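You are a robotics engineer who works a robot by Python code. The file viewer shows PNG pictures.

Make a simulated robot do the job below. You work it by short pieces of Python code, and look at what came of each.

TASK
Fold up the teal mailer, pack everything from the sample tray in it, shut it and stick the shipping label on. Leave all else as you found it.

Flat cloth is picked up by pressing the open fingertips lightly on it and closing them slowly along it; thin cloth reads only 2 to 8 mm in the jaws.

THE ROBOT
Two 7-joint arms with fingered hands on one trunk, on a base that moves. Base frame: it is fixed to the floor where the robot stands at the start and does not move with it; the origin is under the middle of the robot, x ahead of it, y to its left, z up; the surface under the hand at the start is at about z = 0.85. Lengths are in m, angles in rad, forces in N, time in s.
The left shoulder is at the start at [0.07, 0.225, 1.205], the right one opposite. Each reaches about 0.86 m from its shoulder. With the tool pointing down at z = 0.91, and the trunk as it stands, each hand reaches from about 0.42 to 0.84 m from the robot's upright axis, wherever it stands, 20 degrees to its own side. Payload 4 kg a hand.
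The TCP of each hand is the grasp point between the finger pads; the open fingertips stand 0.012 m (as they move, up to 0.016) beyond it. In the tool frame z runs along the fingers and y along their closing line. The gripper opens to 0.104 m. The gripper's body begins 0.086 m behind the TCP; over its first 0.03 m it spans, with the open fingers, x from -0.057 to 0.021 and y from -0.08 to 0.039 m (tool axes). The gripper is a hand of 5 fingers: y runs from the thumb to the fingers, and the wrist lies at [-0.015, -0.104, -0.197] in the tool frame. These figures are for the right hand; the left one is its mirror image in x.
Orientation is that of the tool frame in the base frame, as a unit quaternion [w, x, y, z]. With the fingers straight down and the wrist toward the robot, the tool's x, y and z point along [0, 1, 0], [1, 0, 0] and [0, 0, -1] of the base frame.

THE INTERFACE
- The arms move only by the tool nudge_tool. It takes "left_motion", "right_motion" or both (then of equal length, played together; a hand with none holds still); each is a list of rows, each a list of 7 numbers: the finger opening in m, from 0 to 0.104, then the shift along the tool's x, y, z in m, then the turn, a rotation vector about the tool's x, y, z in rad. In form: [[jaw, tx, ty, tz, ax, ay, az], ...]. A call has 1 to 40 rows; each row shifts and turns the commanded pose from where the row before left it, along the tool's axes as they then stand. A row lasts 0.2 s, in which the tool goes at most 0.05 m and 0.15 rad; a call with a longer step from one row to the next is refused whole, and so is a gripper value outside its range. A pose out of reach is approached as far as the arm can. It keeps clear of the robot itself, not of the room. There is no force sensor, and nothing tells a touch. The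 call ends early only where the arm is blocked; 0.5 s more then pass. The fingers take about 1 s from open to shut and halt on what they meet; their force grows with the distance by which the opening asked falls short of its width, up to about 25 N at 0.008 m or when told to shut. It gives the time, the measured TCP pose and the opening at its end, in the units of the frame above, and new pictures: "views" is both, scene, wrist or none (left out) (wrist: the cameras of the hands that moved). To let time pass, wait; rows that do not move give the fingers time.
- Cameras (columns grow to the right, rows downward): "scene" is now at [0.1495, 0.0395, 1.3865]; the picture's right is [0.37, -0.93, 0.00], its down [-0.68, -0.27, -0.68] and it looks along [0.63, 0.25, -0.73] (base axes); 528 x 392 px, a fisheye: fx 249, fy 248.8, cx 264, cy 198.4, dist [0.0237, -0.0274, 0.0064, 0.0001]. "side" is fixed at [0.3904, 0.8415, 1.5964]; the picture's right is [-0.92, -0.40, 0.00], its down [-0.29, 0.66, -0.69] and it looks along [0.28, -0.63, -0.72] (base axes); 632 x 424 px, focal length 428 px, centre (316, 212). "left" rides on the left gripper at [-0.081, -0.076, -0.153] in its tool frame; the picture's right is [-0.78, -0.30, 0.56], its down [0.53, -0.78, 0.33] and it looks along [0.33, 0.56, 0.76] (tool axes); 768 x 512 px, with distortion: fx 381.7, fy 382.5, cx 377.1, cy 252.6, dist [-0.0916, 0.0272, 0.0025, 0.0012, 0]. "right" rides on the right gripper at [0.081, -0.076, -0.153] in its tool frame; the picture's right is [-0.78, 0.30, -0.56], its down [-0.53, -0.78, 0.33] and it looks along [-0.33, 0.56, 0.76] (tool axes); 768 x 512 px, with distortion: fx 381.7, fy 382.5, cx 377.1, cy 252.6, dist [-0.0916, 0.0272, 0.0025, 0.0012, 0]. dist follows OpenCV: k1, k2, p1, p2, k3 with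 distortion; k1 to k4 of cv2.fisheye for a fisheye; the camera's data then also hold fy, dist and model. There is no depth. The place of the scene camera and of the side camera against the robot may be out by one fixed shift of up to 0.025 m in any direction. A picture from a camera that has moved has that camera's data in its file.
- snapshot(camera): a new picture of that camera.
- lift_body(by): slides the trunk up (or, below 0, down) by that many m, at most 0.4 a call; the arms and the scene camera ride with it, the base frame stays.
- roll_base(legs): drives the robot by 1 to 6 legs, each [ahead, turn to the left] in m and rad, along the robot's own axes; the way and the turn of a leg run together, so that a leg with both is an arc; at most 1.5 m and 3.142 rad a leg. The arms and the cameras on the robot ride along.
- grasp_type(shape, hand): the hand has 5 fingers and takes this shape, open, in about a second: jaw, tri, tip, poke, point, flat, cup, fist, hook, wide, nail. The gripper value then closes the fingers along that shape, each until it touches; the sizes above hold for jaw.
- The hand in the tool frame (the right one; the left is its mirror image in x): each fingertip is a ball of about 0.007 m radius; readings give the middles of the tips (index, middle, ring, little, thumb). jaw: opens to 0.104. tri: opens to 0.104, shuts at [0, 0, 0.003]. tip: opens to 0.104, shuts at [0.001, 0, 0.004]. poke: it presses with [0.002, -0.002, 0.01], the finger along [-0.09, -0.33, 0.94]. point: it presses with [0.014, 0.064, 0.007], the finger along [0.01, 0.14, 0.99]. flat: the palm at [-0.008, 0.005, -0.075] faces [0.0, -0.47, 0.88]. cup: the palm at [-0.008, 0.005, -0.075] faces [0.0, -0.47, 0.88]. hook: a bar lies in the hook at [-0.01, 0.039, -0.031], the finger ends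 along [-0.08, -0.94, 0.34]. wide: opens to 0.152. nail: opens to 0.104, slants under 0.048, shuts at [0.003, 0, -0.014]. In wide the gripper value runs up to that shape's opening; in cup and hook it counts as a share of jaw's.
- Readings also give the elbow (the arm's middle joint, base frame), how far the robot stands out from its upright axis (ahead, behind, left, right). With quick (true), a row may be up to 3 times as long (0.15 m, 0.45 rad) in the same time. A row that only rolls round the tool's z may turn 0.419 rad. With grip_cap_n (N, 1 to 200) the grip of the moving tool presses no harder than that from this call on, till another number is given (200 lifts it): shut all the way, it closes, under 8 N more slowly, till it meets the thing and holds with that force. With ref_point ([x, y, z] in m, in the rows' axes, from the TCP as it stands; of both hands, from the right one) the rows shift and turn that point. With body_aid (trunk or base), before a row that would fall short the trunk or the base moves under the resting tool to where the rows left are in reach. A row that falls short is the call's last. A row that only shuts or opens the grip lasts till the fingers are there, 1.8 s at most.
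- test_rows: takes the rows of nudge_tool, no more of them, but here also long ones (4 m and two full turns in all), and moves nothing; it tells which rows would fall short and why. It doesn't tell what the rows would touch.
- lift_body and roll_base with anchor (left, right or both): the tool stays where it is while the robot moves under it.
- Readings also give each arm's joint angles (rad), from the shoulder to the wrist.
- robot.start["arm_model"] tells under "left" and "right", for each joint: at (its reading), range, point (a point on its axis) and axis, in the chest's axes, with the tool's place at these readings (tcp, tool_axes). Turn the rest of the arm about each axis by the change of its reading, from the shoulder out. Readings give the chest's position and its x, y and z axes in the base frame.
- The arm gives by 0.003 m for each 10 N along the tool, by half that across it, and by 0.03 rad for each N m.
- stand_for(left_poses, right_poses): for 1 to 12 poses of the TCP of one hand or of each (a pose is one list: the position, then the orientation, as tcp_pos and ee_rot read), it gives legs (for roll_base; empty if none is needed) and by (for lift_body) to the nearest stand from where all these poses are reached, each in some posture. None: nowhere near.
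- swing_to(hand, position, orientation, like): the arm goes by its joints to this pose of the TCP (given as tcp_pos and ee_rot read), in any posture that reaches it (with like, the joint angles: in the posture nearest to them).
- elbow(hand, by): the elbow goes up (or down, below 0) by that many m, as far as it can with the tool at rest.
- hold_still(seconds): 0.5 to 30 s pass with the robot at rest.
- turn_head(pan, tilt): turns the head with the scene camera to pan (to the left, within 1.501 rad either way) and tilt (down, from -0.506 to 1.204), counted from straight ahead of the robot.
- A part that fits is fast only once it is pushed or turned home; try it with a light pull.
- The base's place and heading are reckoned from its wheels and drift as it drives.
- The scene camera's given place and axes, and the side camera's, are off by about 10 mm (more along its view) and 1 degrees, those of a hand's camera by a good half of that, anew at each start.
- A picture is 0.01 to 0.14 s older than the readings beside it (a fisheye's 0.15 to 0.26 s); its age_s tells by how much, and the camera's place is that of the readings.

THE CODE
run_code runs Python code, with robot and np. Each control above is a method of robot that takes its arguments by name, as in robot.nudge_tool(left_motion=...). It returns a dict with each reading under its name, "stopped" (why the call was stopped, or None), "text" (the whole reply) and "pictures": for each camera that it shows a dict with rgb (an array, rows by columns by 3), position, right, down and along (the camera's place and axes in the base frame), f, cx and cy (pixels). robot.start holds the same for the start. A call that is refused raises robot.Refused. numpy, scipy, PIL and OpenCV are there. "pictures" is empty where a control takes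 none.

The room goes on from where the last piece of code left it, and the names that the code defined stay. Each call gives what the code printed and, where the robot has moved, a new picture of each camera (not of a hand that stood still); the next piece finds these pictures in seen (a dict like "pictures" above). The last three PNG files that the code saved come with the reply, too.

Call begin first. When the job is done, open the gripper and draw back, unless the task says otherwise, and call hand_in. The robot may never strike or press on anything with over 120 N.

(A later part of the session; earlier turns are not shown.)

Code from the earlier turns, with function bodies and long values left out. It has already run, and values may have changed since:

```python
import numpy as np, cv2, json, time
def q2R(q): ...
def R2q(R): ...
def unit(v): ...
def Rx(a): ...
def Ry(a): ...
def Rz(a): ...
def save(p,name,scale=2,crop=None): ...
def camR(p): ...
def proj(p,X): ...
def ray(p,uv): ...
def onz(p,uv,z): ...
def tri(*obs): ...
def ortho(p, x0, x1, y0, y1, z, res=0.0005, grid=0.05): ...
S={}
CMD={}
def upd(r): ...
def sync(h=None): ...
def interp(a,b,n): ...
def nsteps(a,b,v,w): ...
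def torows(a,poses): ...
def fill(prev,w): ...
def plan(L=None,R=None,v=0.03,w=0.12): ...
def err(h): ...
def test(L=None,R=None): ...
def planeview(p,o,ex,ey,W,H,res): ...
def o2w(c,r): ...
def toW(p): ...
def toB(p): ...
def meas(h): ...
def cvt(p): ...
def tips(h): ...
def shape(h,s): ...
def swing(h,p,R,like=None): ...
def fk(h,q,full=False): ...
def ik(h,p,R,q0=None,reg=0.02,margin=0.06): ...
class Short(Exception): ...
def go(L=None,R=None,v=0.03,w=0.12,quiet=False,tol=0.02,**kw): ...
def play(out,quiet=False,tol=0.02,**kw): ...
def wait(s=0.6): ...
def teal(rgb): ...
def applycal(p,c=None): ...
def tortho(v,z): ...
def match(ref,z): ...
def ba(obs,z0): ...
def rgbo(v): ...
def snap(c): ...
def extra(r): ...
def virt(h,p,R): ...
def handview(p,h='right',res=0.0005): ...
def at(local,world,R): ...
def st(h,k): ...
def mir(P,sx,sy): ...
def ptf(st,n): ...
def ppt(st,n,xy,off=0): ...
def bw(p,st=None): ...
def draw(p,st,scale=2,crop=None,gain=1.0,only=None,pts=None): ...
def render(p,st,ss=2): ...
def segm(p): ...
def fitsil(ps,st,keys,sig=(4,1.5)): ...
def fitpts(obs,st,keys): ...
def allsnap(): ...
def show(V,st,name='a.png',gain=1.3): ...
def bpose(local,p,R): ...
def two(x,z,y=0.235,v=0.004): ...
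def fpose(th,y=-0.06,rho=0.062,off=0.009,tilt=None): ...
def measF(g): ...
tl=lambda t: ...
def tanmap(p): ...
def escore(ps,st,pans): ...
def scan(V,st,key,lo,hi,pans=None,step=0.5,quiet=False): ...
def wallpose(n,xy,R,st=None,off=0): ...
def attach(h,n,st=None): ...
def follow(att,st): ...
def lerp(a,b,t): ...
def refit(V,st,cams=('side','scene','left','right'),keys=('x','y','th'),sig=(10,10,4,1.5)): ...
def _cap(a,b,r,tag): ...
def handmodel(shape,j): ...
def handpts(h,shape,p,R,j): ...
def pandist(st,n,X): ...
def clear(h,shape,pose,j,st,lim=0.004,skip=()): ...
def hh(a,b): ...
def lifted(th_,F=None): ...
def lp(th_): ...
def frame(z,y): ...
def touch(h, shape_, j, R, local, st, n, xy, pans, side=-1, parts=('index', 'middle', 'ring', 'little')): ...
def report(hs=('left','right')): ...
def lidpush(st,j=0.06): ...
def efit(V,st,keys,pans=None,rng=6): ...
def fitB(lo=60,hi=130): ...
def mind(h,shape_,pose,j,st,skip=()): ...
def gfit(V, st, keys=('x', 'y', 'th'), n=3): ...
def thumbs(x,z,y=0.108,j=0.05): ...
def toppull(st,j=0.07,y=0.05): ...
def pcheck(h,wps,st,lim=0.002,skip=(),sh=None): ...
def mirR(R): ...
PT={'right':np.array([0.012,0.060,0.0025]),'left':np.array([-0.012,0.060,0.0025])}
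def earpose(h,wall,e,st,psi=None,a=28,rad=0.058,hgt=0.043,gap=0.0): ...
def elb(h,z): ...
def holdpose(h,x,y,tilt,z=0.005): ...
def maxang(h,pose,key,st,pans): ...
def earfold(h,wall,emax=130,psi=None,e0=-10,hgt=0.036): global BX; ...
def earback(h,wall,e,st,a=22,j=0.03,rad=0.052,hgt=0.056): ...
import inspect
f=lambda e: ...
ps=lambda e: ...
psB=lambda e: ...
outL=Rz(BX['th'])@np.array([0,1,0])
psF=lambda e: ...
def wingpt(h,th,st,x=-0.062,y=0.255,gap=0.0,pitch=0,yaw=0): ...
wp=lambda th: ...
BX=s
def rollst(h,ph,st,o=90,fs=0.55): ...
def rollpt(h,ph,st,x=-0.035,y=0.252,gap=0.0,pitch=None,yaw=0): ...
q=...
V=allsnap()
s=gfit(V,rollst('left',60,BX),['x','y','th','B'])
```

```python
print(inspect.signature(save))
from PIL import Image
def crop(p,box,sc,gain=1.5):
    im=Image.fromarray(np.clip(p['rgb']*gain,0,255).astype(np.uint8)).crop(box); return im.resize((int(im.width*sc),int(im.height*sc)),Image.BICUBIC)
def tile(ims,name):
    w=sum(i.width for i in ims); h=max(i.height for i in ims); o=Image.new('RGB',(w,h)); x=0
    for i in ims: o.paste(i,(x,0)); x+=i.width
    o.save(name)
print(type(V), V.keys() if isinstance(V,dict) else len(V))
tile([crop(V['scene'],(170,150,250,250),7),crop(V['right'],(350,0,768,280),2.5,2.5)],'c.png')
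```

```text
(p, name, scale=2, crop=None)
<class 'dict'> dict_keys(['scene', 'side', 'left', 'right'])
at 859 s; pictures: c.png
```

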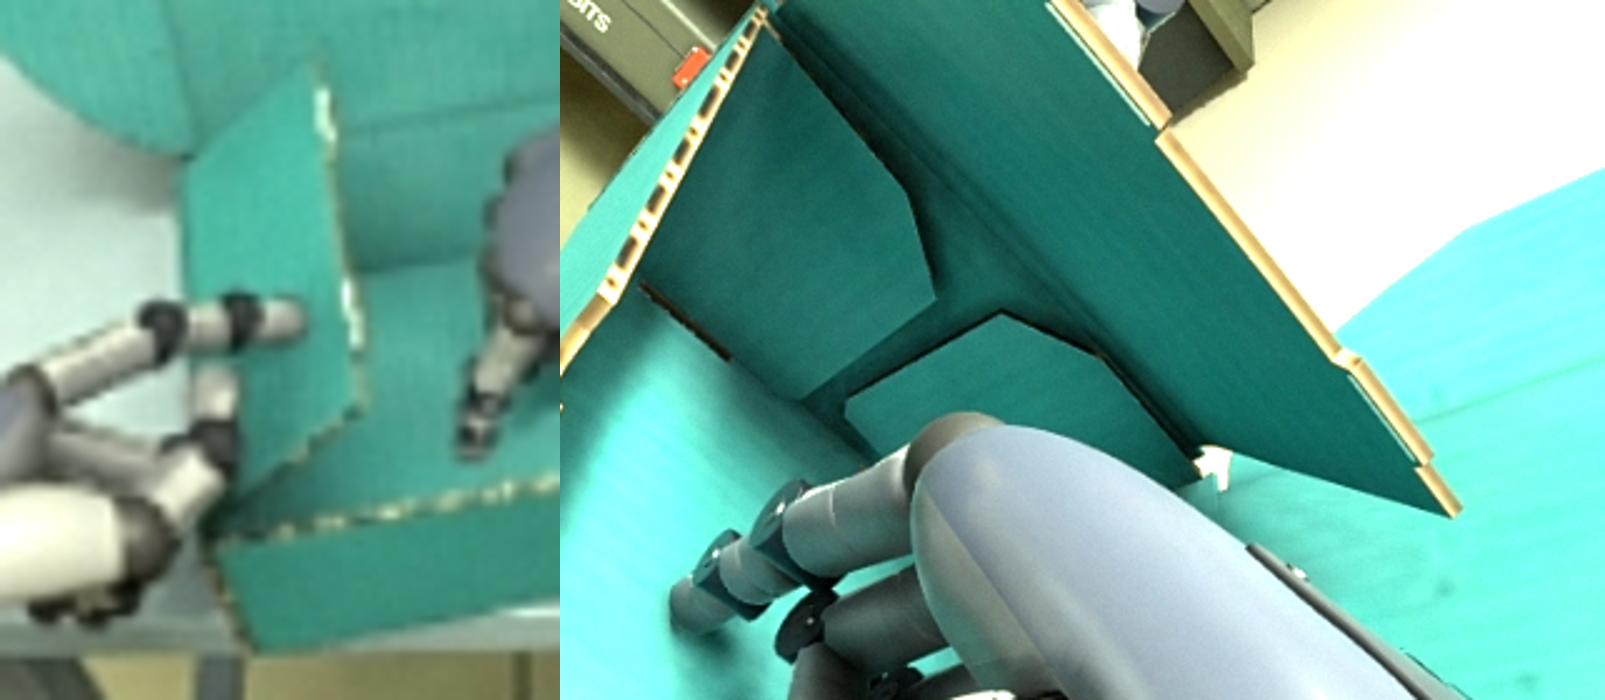

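```python
BX=dict(s,oL=90,sL=33,iL=22)
go(L=[rollpt('left',ph,BX)[0] for ph in (45,30,10)]+[wingpt('left',t,dict(BX,sL=0,iL=0),x=-0.04)[0] for t in (80,70,62)],v=0.014)
go(L=[(CMD['left'][0]+outL*0.04+[0,0,0.02],None)]); wait()
def rolljaw(h,ph,st,r=0.046,zT=0.030,x=-0.008,gapT=0.001,gapF=0.0,o=90,ph0=90,fs=0.55):
    K='L' if h=='left' else 'R'; sg=1 if h=='left' else -1
    def pts(ph):
        s2=rollst(h,ph,st,o,fs)
        return ppt(s2,'i'+K,(x,sg*(0.2032+r)),-0.0085-gapF),ppt(s2,'o'+K,(x,sg*(0.1232+zT)),-0.0085-gapT),s2
    Fp,T,s2=pts(max(ph,ph0)); y=(Fp-T); D=np.linalg.norm(y); y/=D
    xb=Rz(st['th'])@np.array([1.,0,0]); xt=xb*(1 if h=='left' else -1)
    z=np.cross(xt,y); R=np.column_stack([xt,y,z])
    Fp,T,s2=pts(ph); j=D-0.015
    return (at([0,j/2+0.007,0.0035],Fp,R),R,j),s2
V=allsnap(); s=gfit(V,dict(BX,oL=60,sL=20,iL=10),['x','y','th','B','oL','iL']); print(s); show(V,s)
q=np.array([-0.2,0.8,0.0,2.0,1.8,-1.1,-1.2])
for ph in (0,30,60,90,110,130,150,165,180):
    P,s2=rolljaw('left',ph,s)
    r=ik('left',P[0],P[1],q); q=r[0]
    print(ph,P[0],round(P[2],4),'tilt',round(np.degrees(np.arccos(-P[1][2,2]))),np.round(r[0],2),round(r[1],4),clear('left','jaw',P[:2],P[2],s2,0.005),hh(('jaw',)+P,('tip',)+tuple(meas('right')[:2])+(0.087,)))
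print(holdpose('left',0,0,0)[1],P[1])
```

```text
left pos [-0.296   0.2236  0.106 ] err mm [-0.2  0.7  3.1] deg [-0.  -0.1 -0. ] open 0.0002 elbow [-0.59  0.56  0.31] q [-0.461, 1.466, -0.545, 2.122, 1.031, 0.747, 1.396]
left pos [-0.3056  0.2602  0.1273] err mm [-1.2 -1.7  4.4] deg [ 0.  -0.1 -0.1] open 0.0002 elbow [-0.56  0.56  0.37] q [-0.522, 1.705, -0.602, 2.119, 1.126, 0.99, 1.419]
{'x': -0.158, 'y': 0.0514, 'th': 12.0899, 'F': 89.5, 'eFL': 88.5, 'eFR': 90.5, 'B': 84.047, 'lid': 0.5, 'eBR': 87.5, 'eBL': 89.0, 'oL': 66.5167, 'sL': 20, 'iL': 7.9563}
0 [-0.2002  0.21    0.1038] 0.0675 tilt 43 [ 0.15  0.72 -0.01  1.73  2.04 -1.3  -1.24] 0.0 ['index-iL -0', 'indextip-iL -0', 'middle-iL 0', 'middletip-iL -0', 'ring-iL 3', 'ringtip-iL 3'] middletip/palm 106
30 [-0.1947  0.1846  0.1016] 0.0675 tilt 43 [ 0.18  0.68 -0.06  1.75  2.   -1.26 -1.22] 0.0 ['indextip-iL -0', 'middletip-iL -0', 'ringtip-iL 4'] middletip/palm 80
60 [-0.1902  0.1635  0.0871] 0.0675 tilt 43 [ 0.19  0.64 -0.11  1.74  1.95 -1.23 -1.23] 0.0 ['indextip-iL -0', 'middletip-iL -0', 'ringtip-iL 3'] middletip/palm 56
90 [-0.1877  0.1519  0.064 ] 0.0675 tilt 43 [ 0.18  0.6  -0.14  1.7   1.93 -1.21 -1.28] 0.0 ['thumbtip-eFL 2', 'thumbtip-oL 0', 'indextip-iL -1', 'middletip-iL -1', 'ringtip-iL 2'] indextip/index 41
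110 [-0.1875  0.1509  0.0557] 0.0576 tilt 32 [ 0.24  0.66 -0.22  1.76  1.77 -1.2  -1.12] 0.0 ['thumbtip-eFL 2', 'thumbtip-oL 0', 'indextip-iL -1', 'middletip-iL -1', 'ringtip-iL 2'] index/index 34
130 [-0.1879  0.1527  0.0477] 0.0457 tilt 22 [ 0.32  0.69 -0.31  1.81  1.6  -1.23 -0.96] 0.0 ['thumbtip-eFL 2', 'thumbtip-oL 0', 'indextip-iL -1', 'middletip-iL -1', 'ringtip-iL 1'] index/index 30
150 [-0.1888  0.157   0.0409] 0.0321 tilt 11 [ 0.42  0.71 -0.41  1.85  1.44 -1.31 -0.81] 0.0 ['thumbtip-eFL 1', 'thumbtip-oL -0', 'indextip-iL -1', 'littletip-iL 4', 'middletip-iL -1', 'ringtip-iL 0'] index/index 34
165 [-0.1898  0.1615  0.0371] 0.0211 tilt 2 [ 0.5   0.7  -0.5   1.86  1.33 -1.4  -0.7 ] 0.0 ['thumbtip-eFL 1', 'thumbtip-oL -1', 'indextip-iL -1', 'littletip-iL 2', 'middletip-iL -1', 'ringtip-iL -0'] index/index 40
180 [-0.1909  0.1667  0.0352] 0.0096 tilt 6 [ 0.58  0.68 -0.57  1.86  1.24 -1.5  -0.63] 0.0 ['thumbtip-eFL 1', 'thumbtip-oL -1', 'indextip-iL -1', 'littletip-iL 0', 'middletip-iL -1', 'ringtip-iL -1'] middle/index 43
[[ 0.9784  0.2066  0.    ]
 [ 0.2066 -0.9784  0.    ]
 [ 0.      0.     -1.    ]] [[ 0.9778  0.2084 -0.0213]
 [ 0.2094 -0.9728  0.0993]
 [ 0.     -0.1015 -0.9948]]
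at 866 s; pictures: scene, left, side, a.png
```

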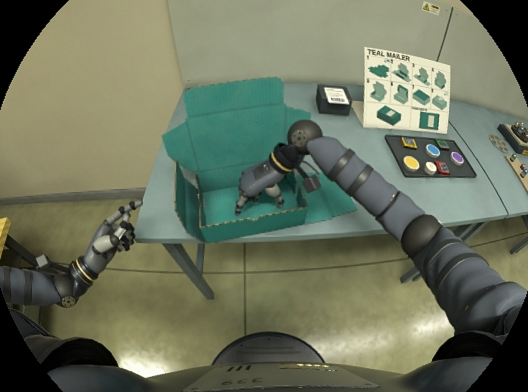

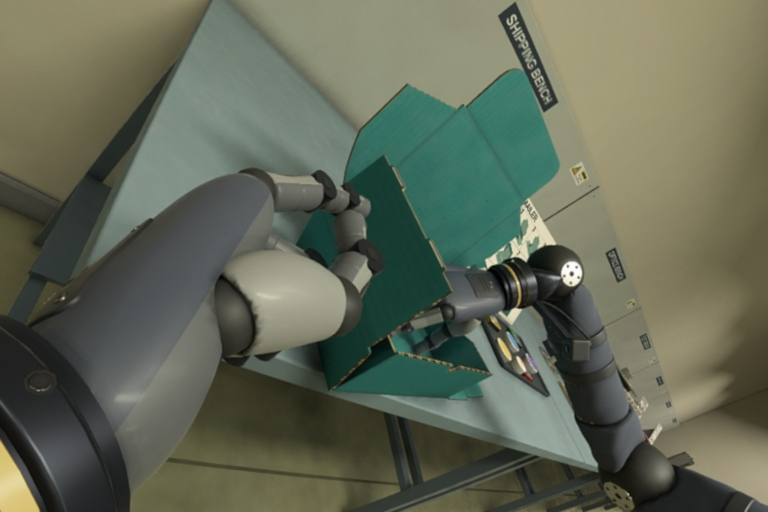

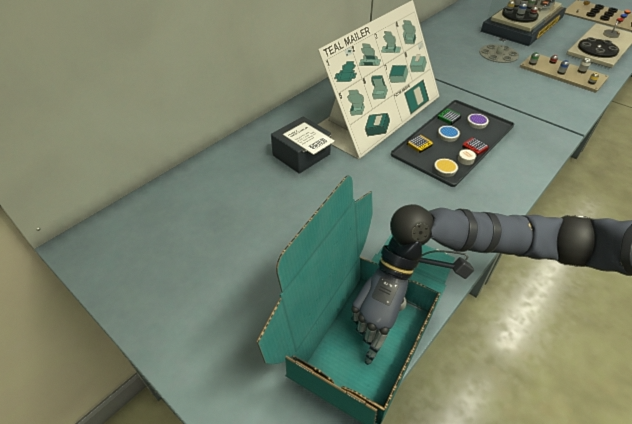

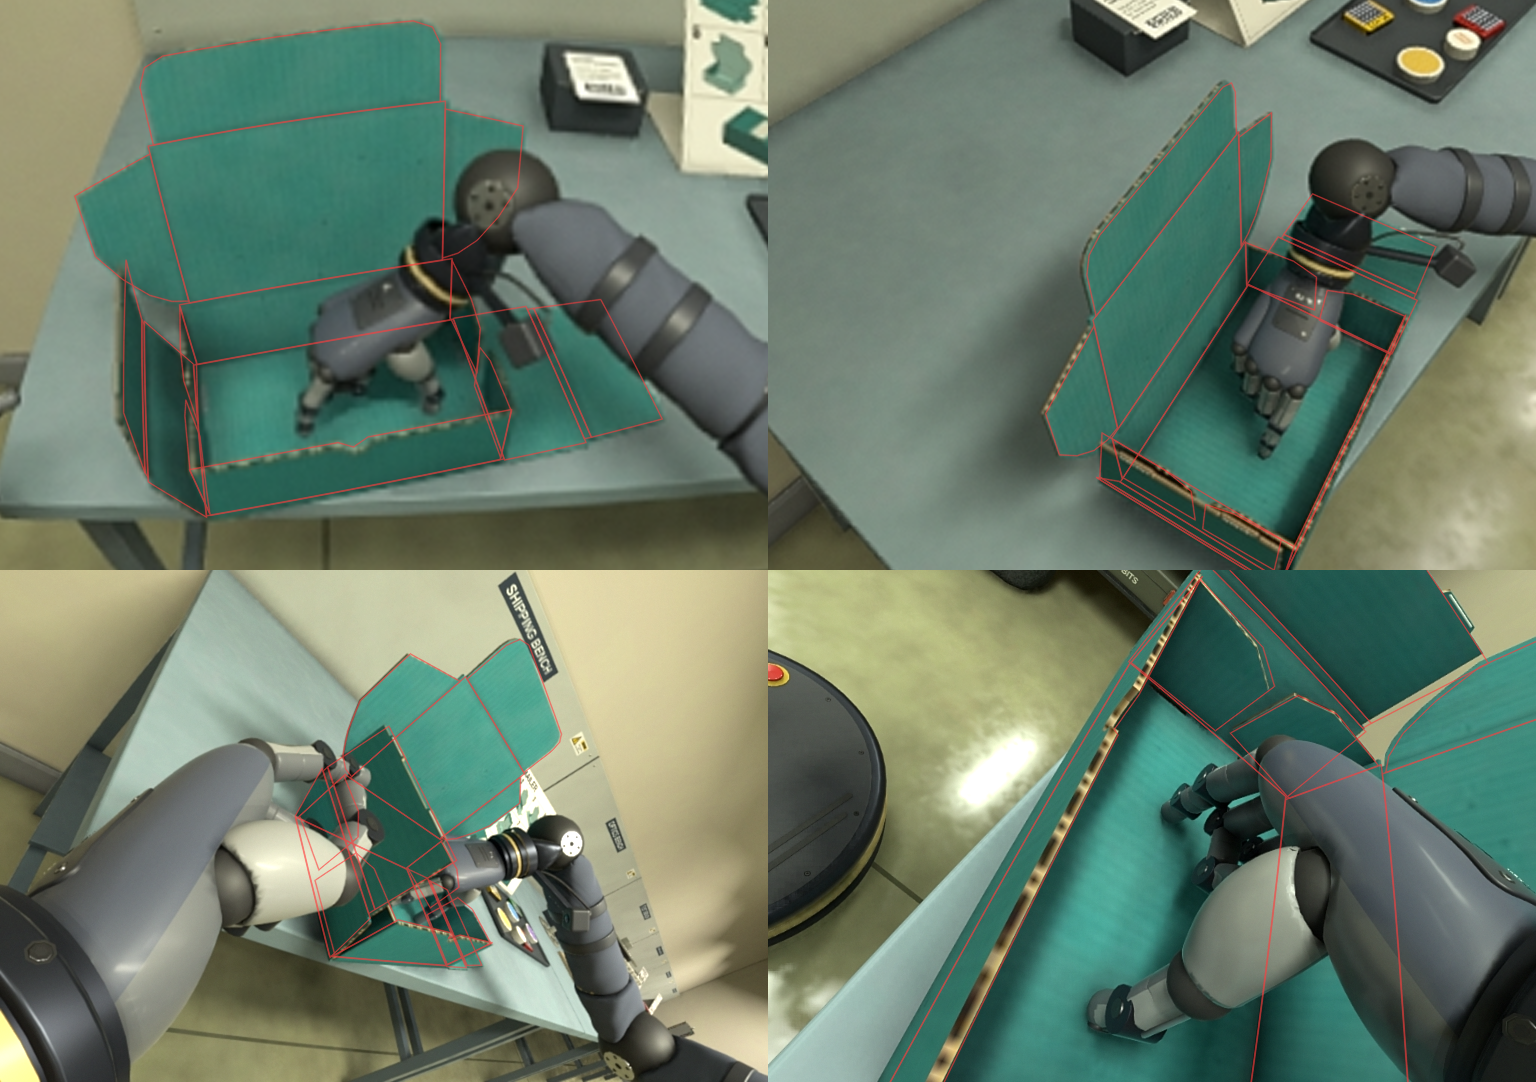

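```python
BX=s
P0,_=rolljaw('left',0,BX)
go(L=[(np.array([-0.27,0.37,0.23]),None)],quiet=True)
pf=P0[0]+outL*0.15+[0,0,0.1]
r=ik('left',pf,P0[1],np.array([0.1,0.9,0,1.7,2.0,-1.3,-1.2])); print(r)
swing('left',pf,P0[1],like=list(r[0])); shape('left','jaw')
path=[(P0[0]+outL*0.06+[0,0,0.01],P0[1],P0[2]),(P0[0]+outL*0.035,P0[1],P0[2])]
w_=pcheck('left',path,BX,lim=0.003); print(w_); assert not w_
go(L=path); wait()
V=allsnap(); show(V,BX)
```

```text
(array([ 0.1068,  0.979 ,  0.2988,  1.5847,  2.3287, -1.58  , -1.2053]), np.float64(7.856104197806424e-06), np.float64(0.0017451754739460214))
left pos [-0.2327  0.3551  0.2044] err mm [-0.1 -1.4  0.6] deg [ 0.  -0.2  0.2] open 0.0002 elbow [-0.56  0.52  0.2 ] q [0.051, 1.07, 0.248, 1.588, 2.423, -1.506, -1.281]
{}
left pos [-0.2082  0.244   0.1054] err mm [-0.4 -0.2  1.6] deg [ 0.2 -0.1  0.2] open 0.067 elbow [-0.55  0.48  0.14] q [0.101, 0.866, -0.033, 1.698, 2.21, -1.265, -1.347]
at 878 s; pictures: scene, left, side, a.png
```

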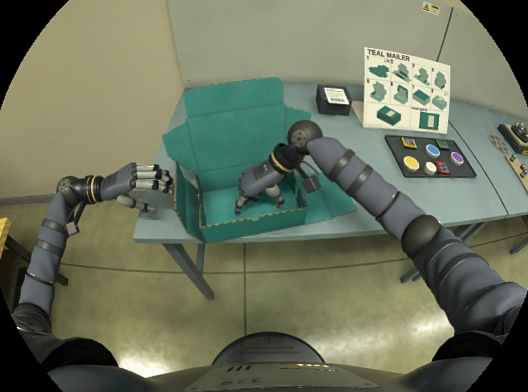

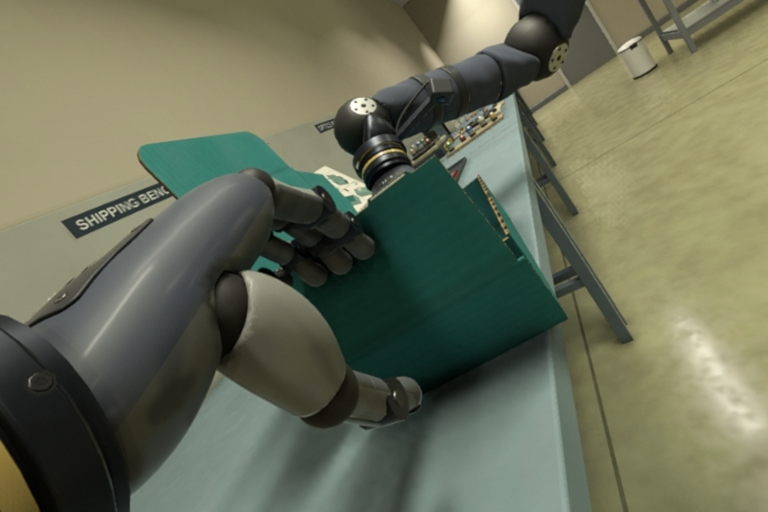

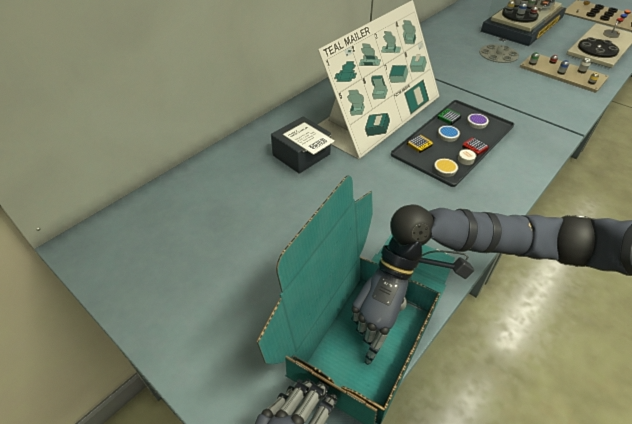

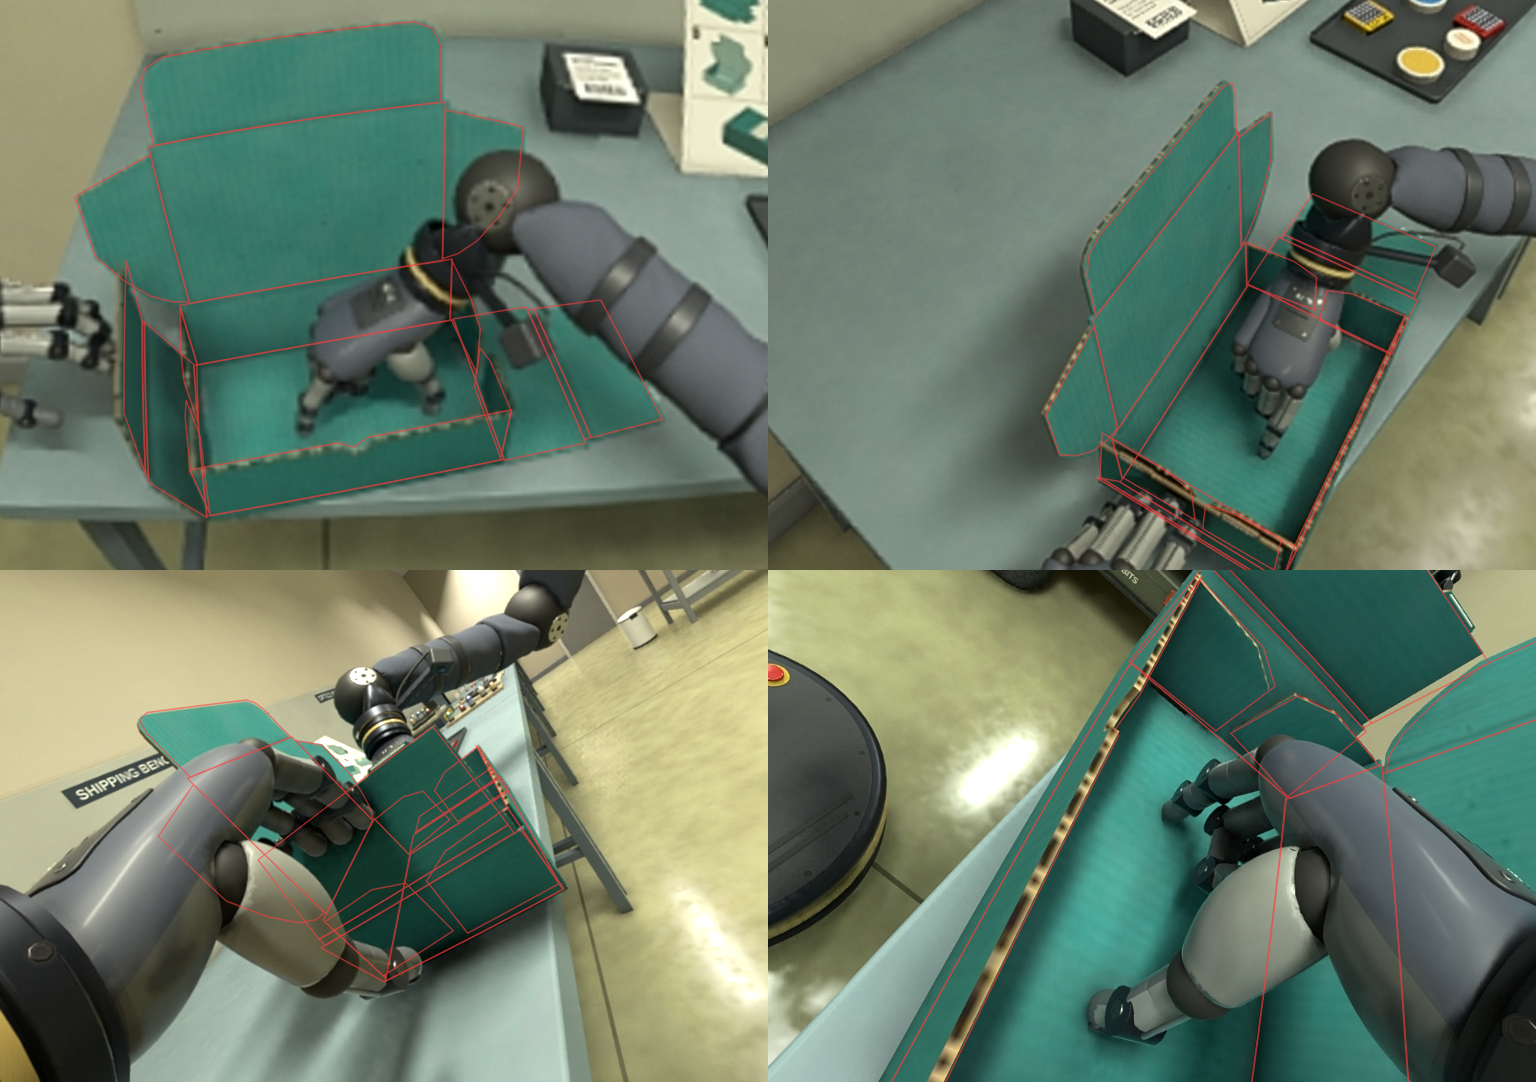

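```python
go(L=[rolljaw('left',ph,BX)[0] for ph in (5,20,35,50,65,80,90,100)],v=0.008,w=0.06); wait()
V=allsnap(); s=gfit(V,rollst('left',100,BX),['x','y','th','B']); scan(V,s,'iL',10,80,pans=['iL']); print(s); show(V,s); print(S['left_fingertips'])
```

```text
left pos [-0.1884  0.1515  0.0597] err mm [-0.9  0.5 -0.2] deg [-0.3 -0.3  0.2] open 0.0592 elbow [-0.51  0.44  0.12] q [0.234, 0.731, -0.284, 1.737, 1.955, -1.094, -1.244]
scan iL 40.5 score 0.088 median 0.051
{'x': -0.1573, 'y': 0.051, 'th': 12.0196, 'F': 89.5, 'eFL': 88.5, 'eFR': 90.5, 'B': 84.3796, 'lid': 0.5, 'eBR': 87.5, 'eBL': 89.0, 'oL': 90, 'sL': 55.00000000000001, 'iL': 40.5}
[[-0.0059, 0.038, 0.0041], [0.0108, 0.0379, 0.0052], [0.0279, 0.0338, 0.0], [0.0425, 0.0347, -0.0122], [-0.0003, -0.036, 0.0029]]
at 884 s; pictures: scene, left, side, a.png
```

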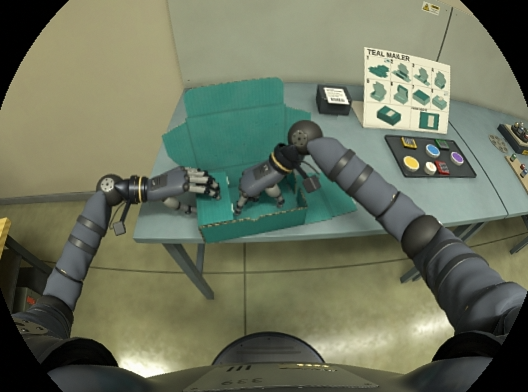

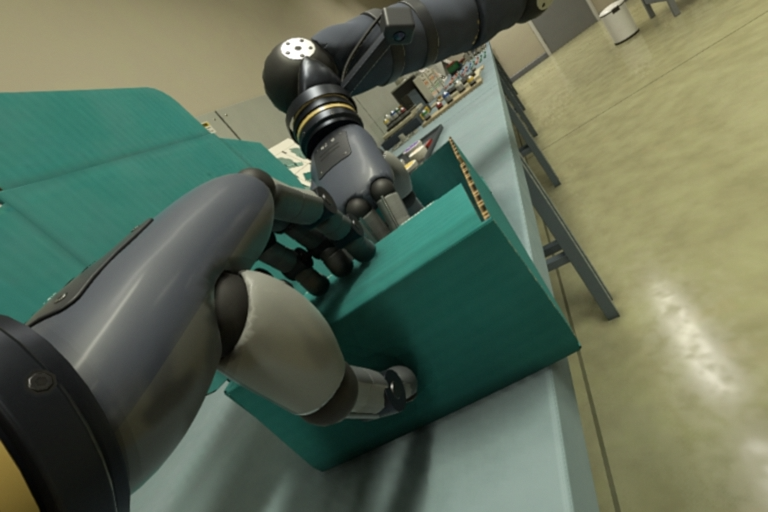

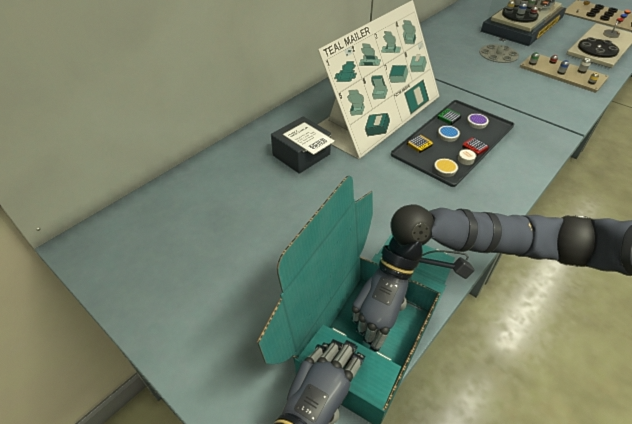

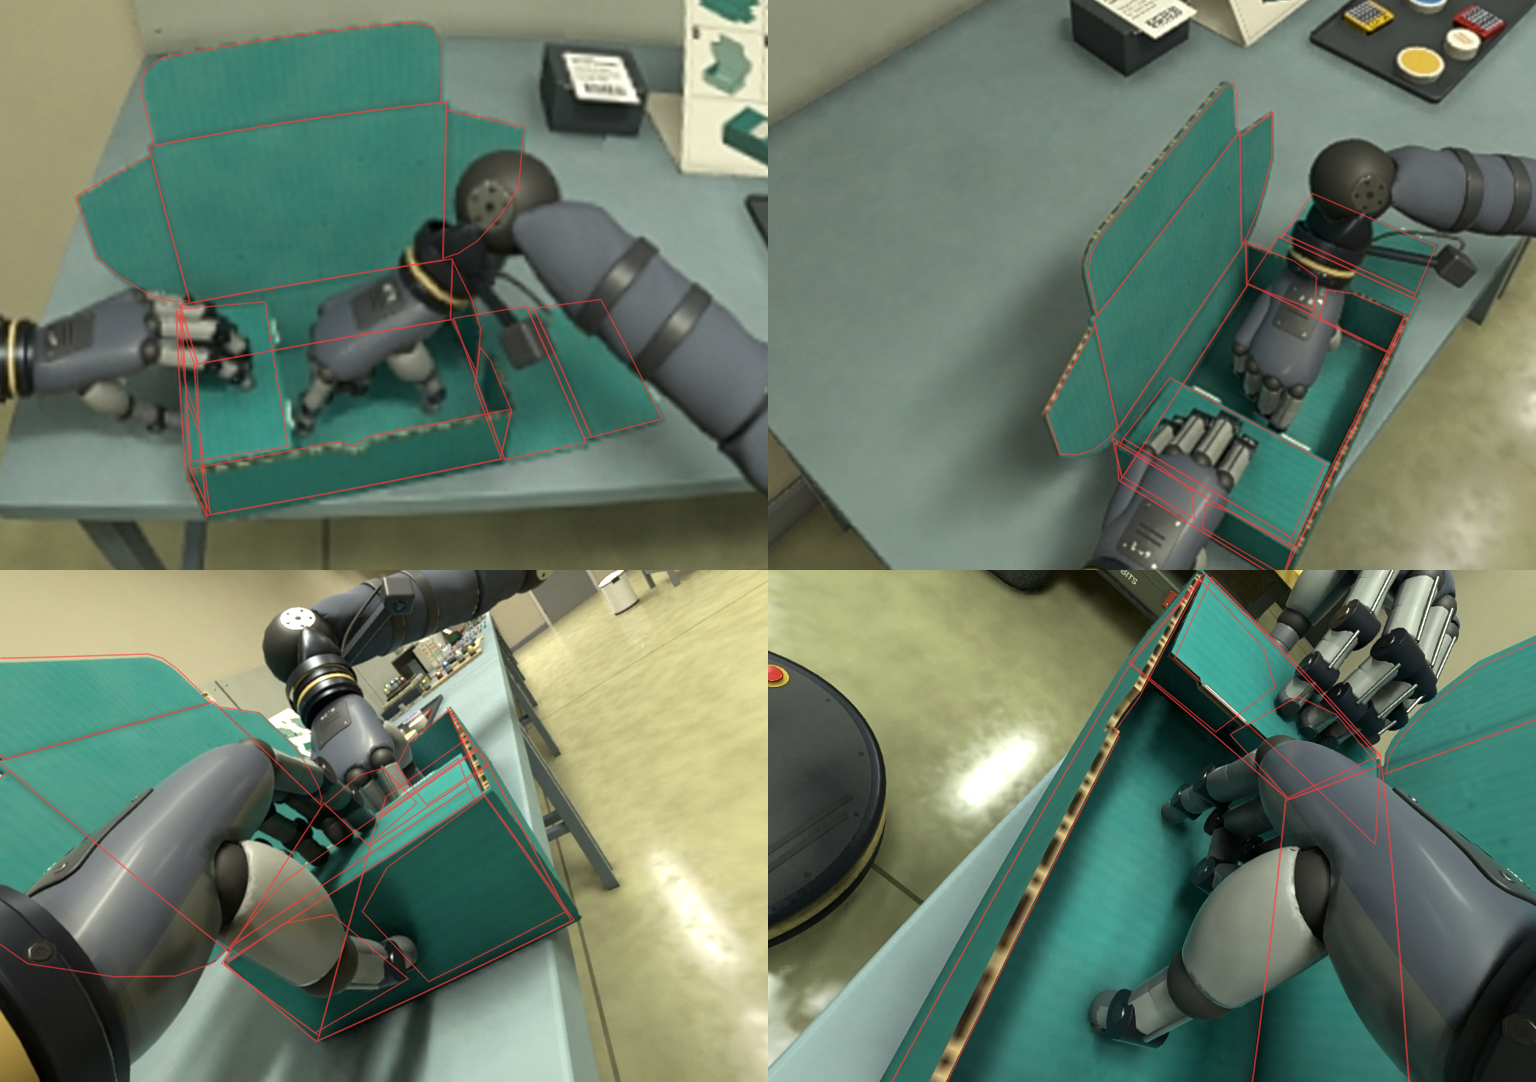

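```python
BX=s
go(L=[rolljaw('left',ph,BX)[0] for ph in (108,116,124,132,141,150)],v=0.006,w=0.04); wait()
V=allsnap(); s=gfit(V,rollst('left',148,BX),['x','y','th','B']); scan(V,s,'iL',30,100,pans=['iL']); print(s); show(V,s); print(S['left_fingertips'],CMD['left'][2])
```

```text
left pos [-0.1876  0.1574  0.0409] err mm [ 0.4  0.7 -0. ] deg [-0.1 -0.1  0.2] open 0.0339 elbow [-0.46  0.46  0.16] q [0.503, 0.815, -0.571, 1.843, 1.532, -1.178, -0.799]
scan iL 63.5 score 0.078 median 0.062
{'x': -0.1571, 'y': 0.0511, 'th': 11.9571, 'F': 89.5, 'eFL': 88.5, 'eFR': 90.5, 'B': 86.2623, 'lid': 0.5, 'eBR': 87.5, 'eBL': 89.0, 'oL': 90, 'sL': 81.4, 'iL': 63.5}
[[-0.0055, 0.023, 0.0041], [0.011, 0.0227, 0.0028], [0.0272, 0.024, -0.0002], [0.0432, 0.0211, -0.0122], [0.0002, -0.0206, 0.0019]] 0.03212715586307737
at 890 s; pictures: scene, left, side, a.png
```

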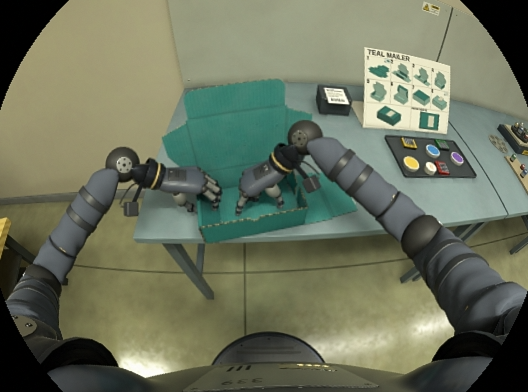

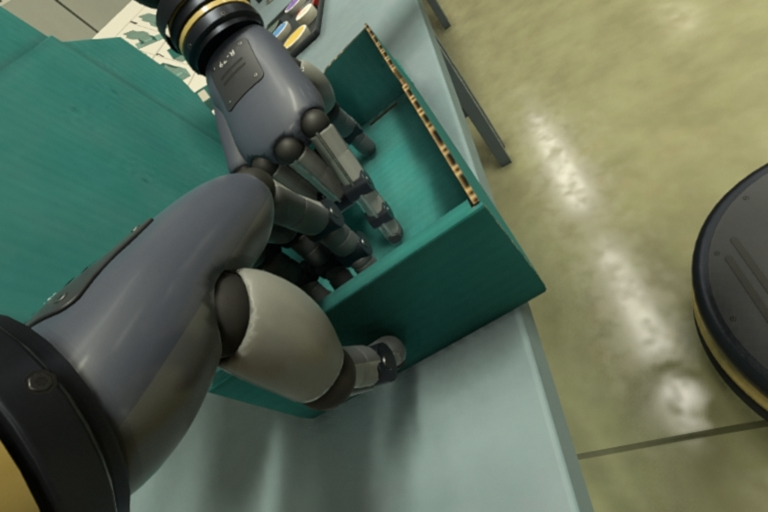

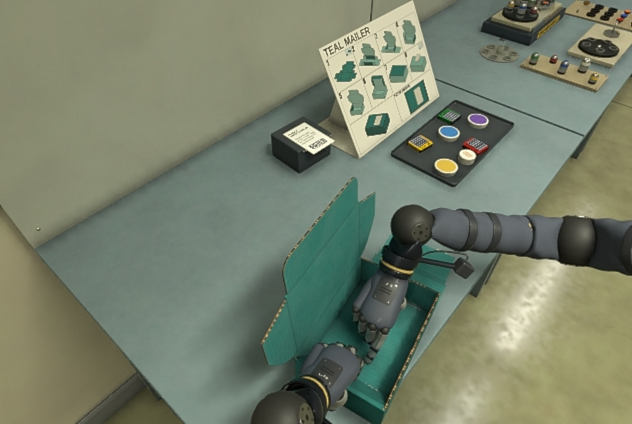

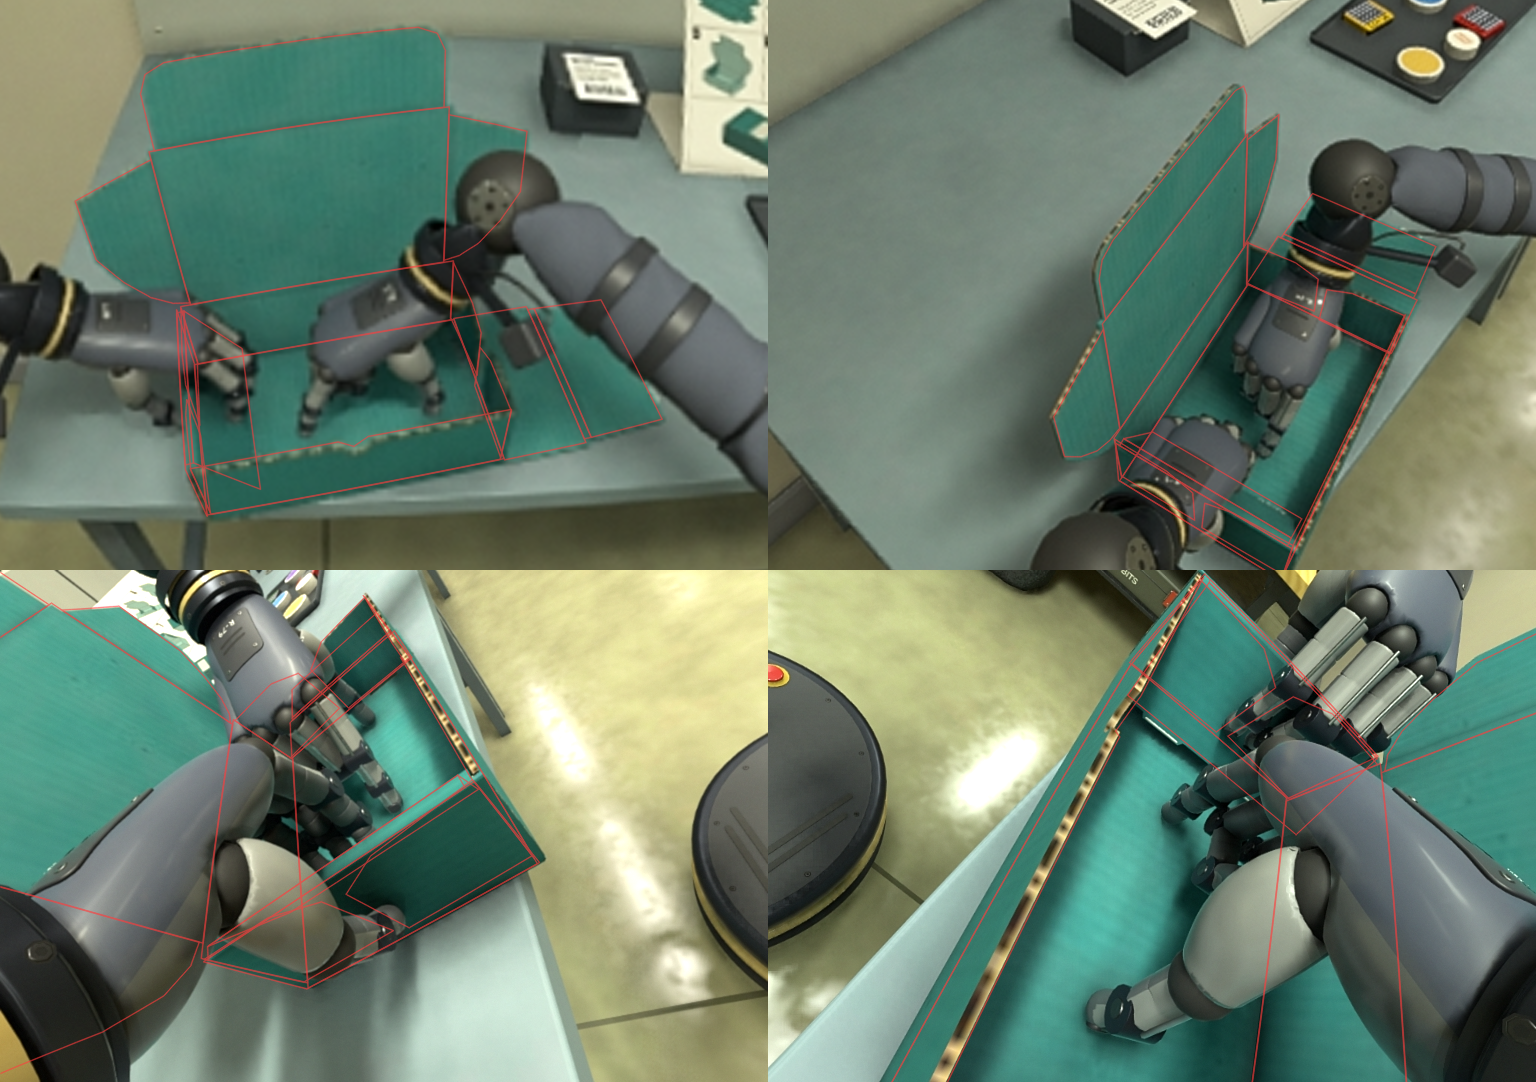

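```python
BX=s
go(L=[rolljaw('left',ph,BX,gapT=0.0)[0] for ph in (156,162,168,174,180)],v=0.004,w=0.03); wait(1.0); report()
V=allsnap(); s=gfit(V,rollst('left',178,BX),['x','y','th','B']); print(s); show(V,s); print(S['left_fingertips'],CMD['left'][2])
tile([crop(V['right'],(330,0,700,260),3.5,2.0)],'c.png')
```

```text
left pos [-0.1891  0.1614  0.0384] err mm [ 0.5 -4.5  3.2] deg [-0.7 -0.3  0.1] open 0.0243 elbow [-0.42  0.45  0.17] q [0.674, 0.766, -0.721, 1.862, 1.325, -1.379, -0.59]
left pos [-0.1891  0.1615  0.0384] err mm [ 0.5 -4.4  3.2] deg [-0.7 -0.3  0.1] open 0.0243 elbow [-0.42  0.45  0.17] q [0.674, 0.766, -0.721, 1.864, 1.325, -1.379, -0.59]
right pos [-0.1701  0.0309  0.0137] err mm [0.4 3.3 7.7] deg [ 0.8 -0.1  0.2] open 0.0852 elbow [-0.34 -0.29  0.15] q [0.855, 0.25, -0.937, 1.435, 1.332, -1.393, -0.925]
{'x': -0.1567, 'y': 0.0512, 'th': 11.9346, 'F': 89.5, 'eFL': 88.5, 'eFR': 90.5, 'B': 86.3739, 'lid': 0.5, 'eBR': 87.5, 'eBL': 89.0, 'oL': 90, 'sL': 90, 'iL': 88}
[[-0.0045, 0.019, 0.0031], [0.0109, 0.0207, 0.0029], [0.027, 0.02, -0.0009], [0.0427, 0.0168, -0.0122], [-0.0002, -0.0154, 0.0022]] 0.008632604596192955
at 896 s; pictures: scene, left, side, a.png, c.png
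```

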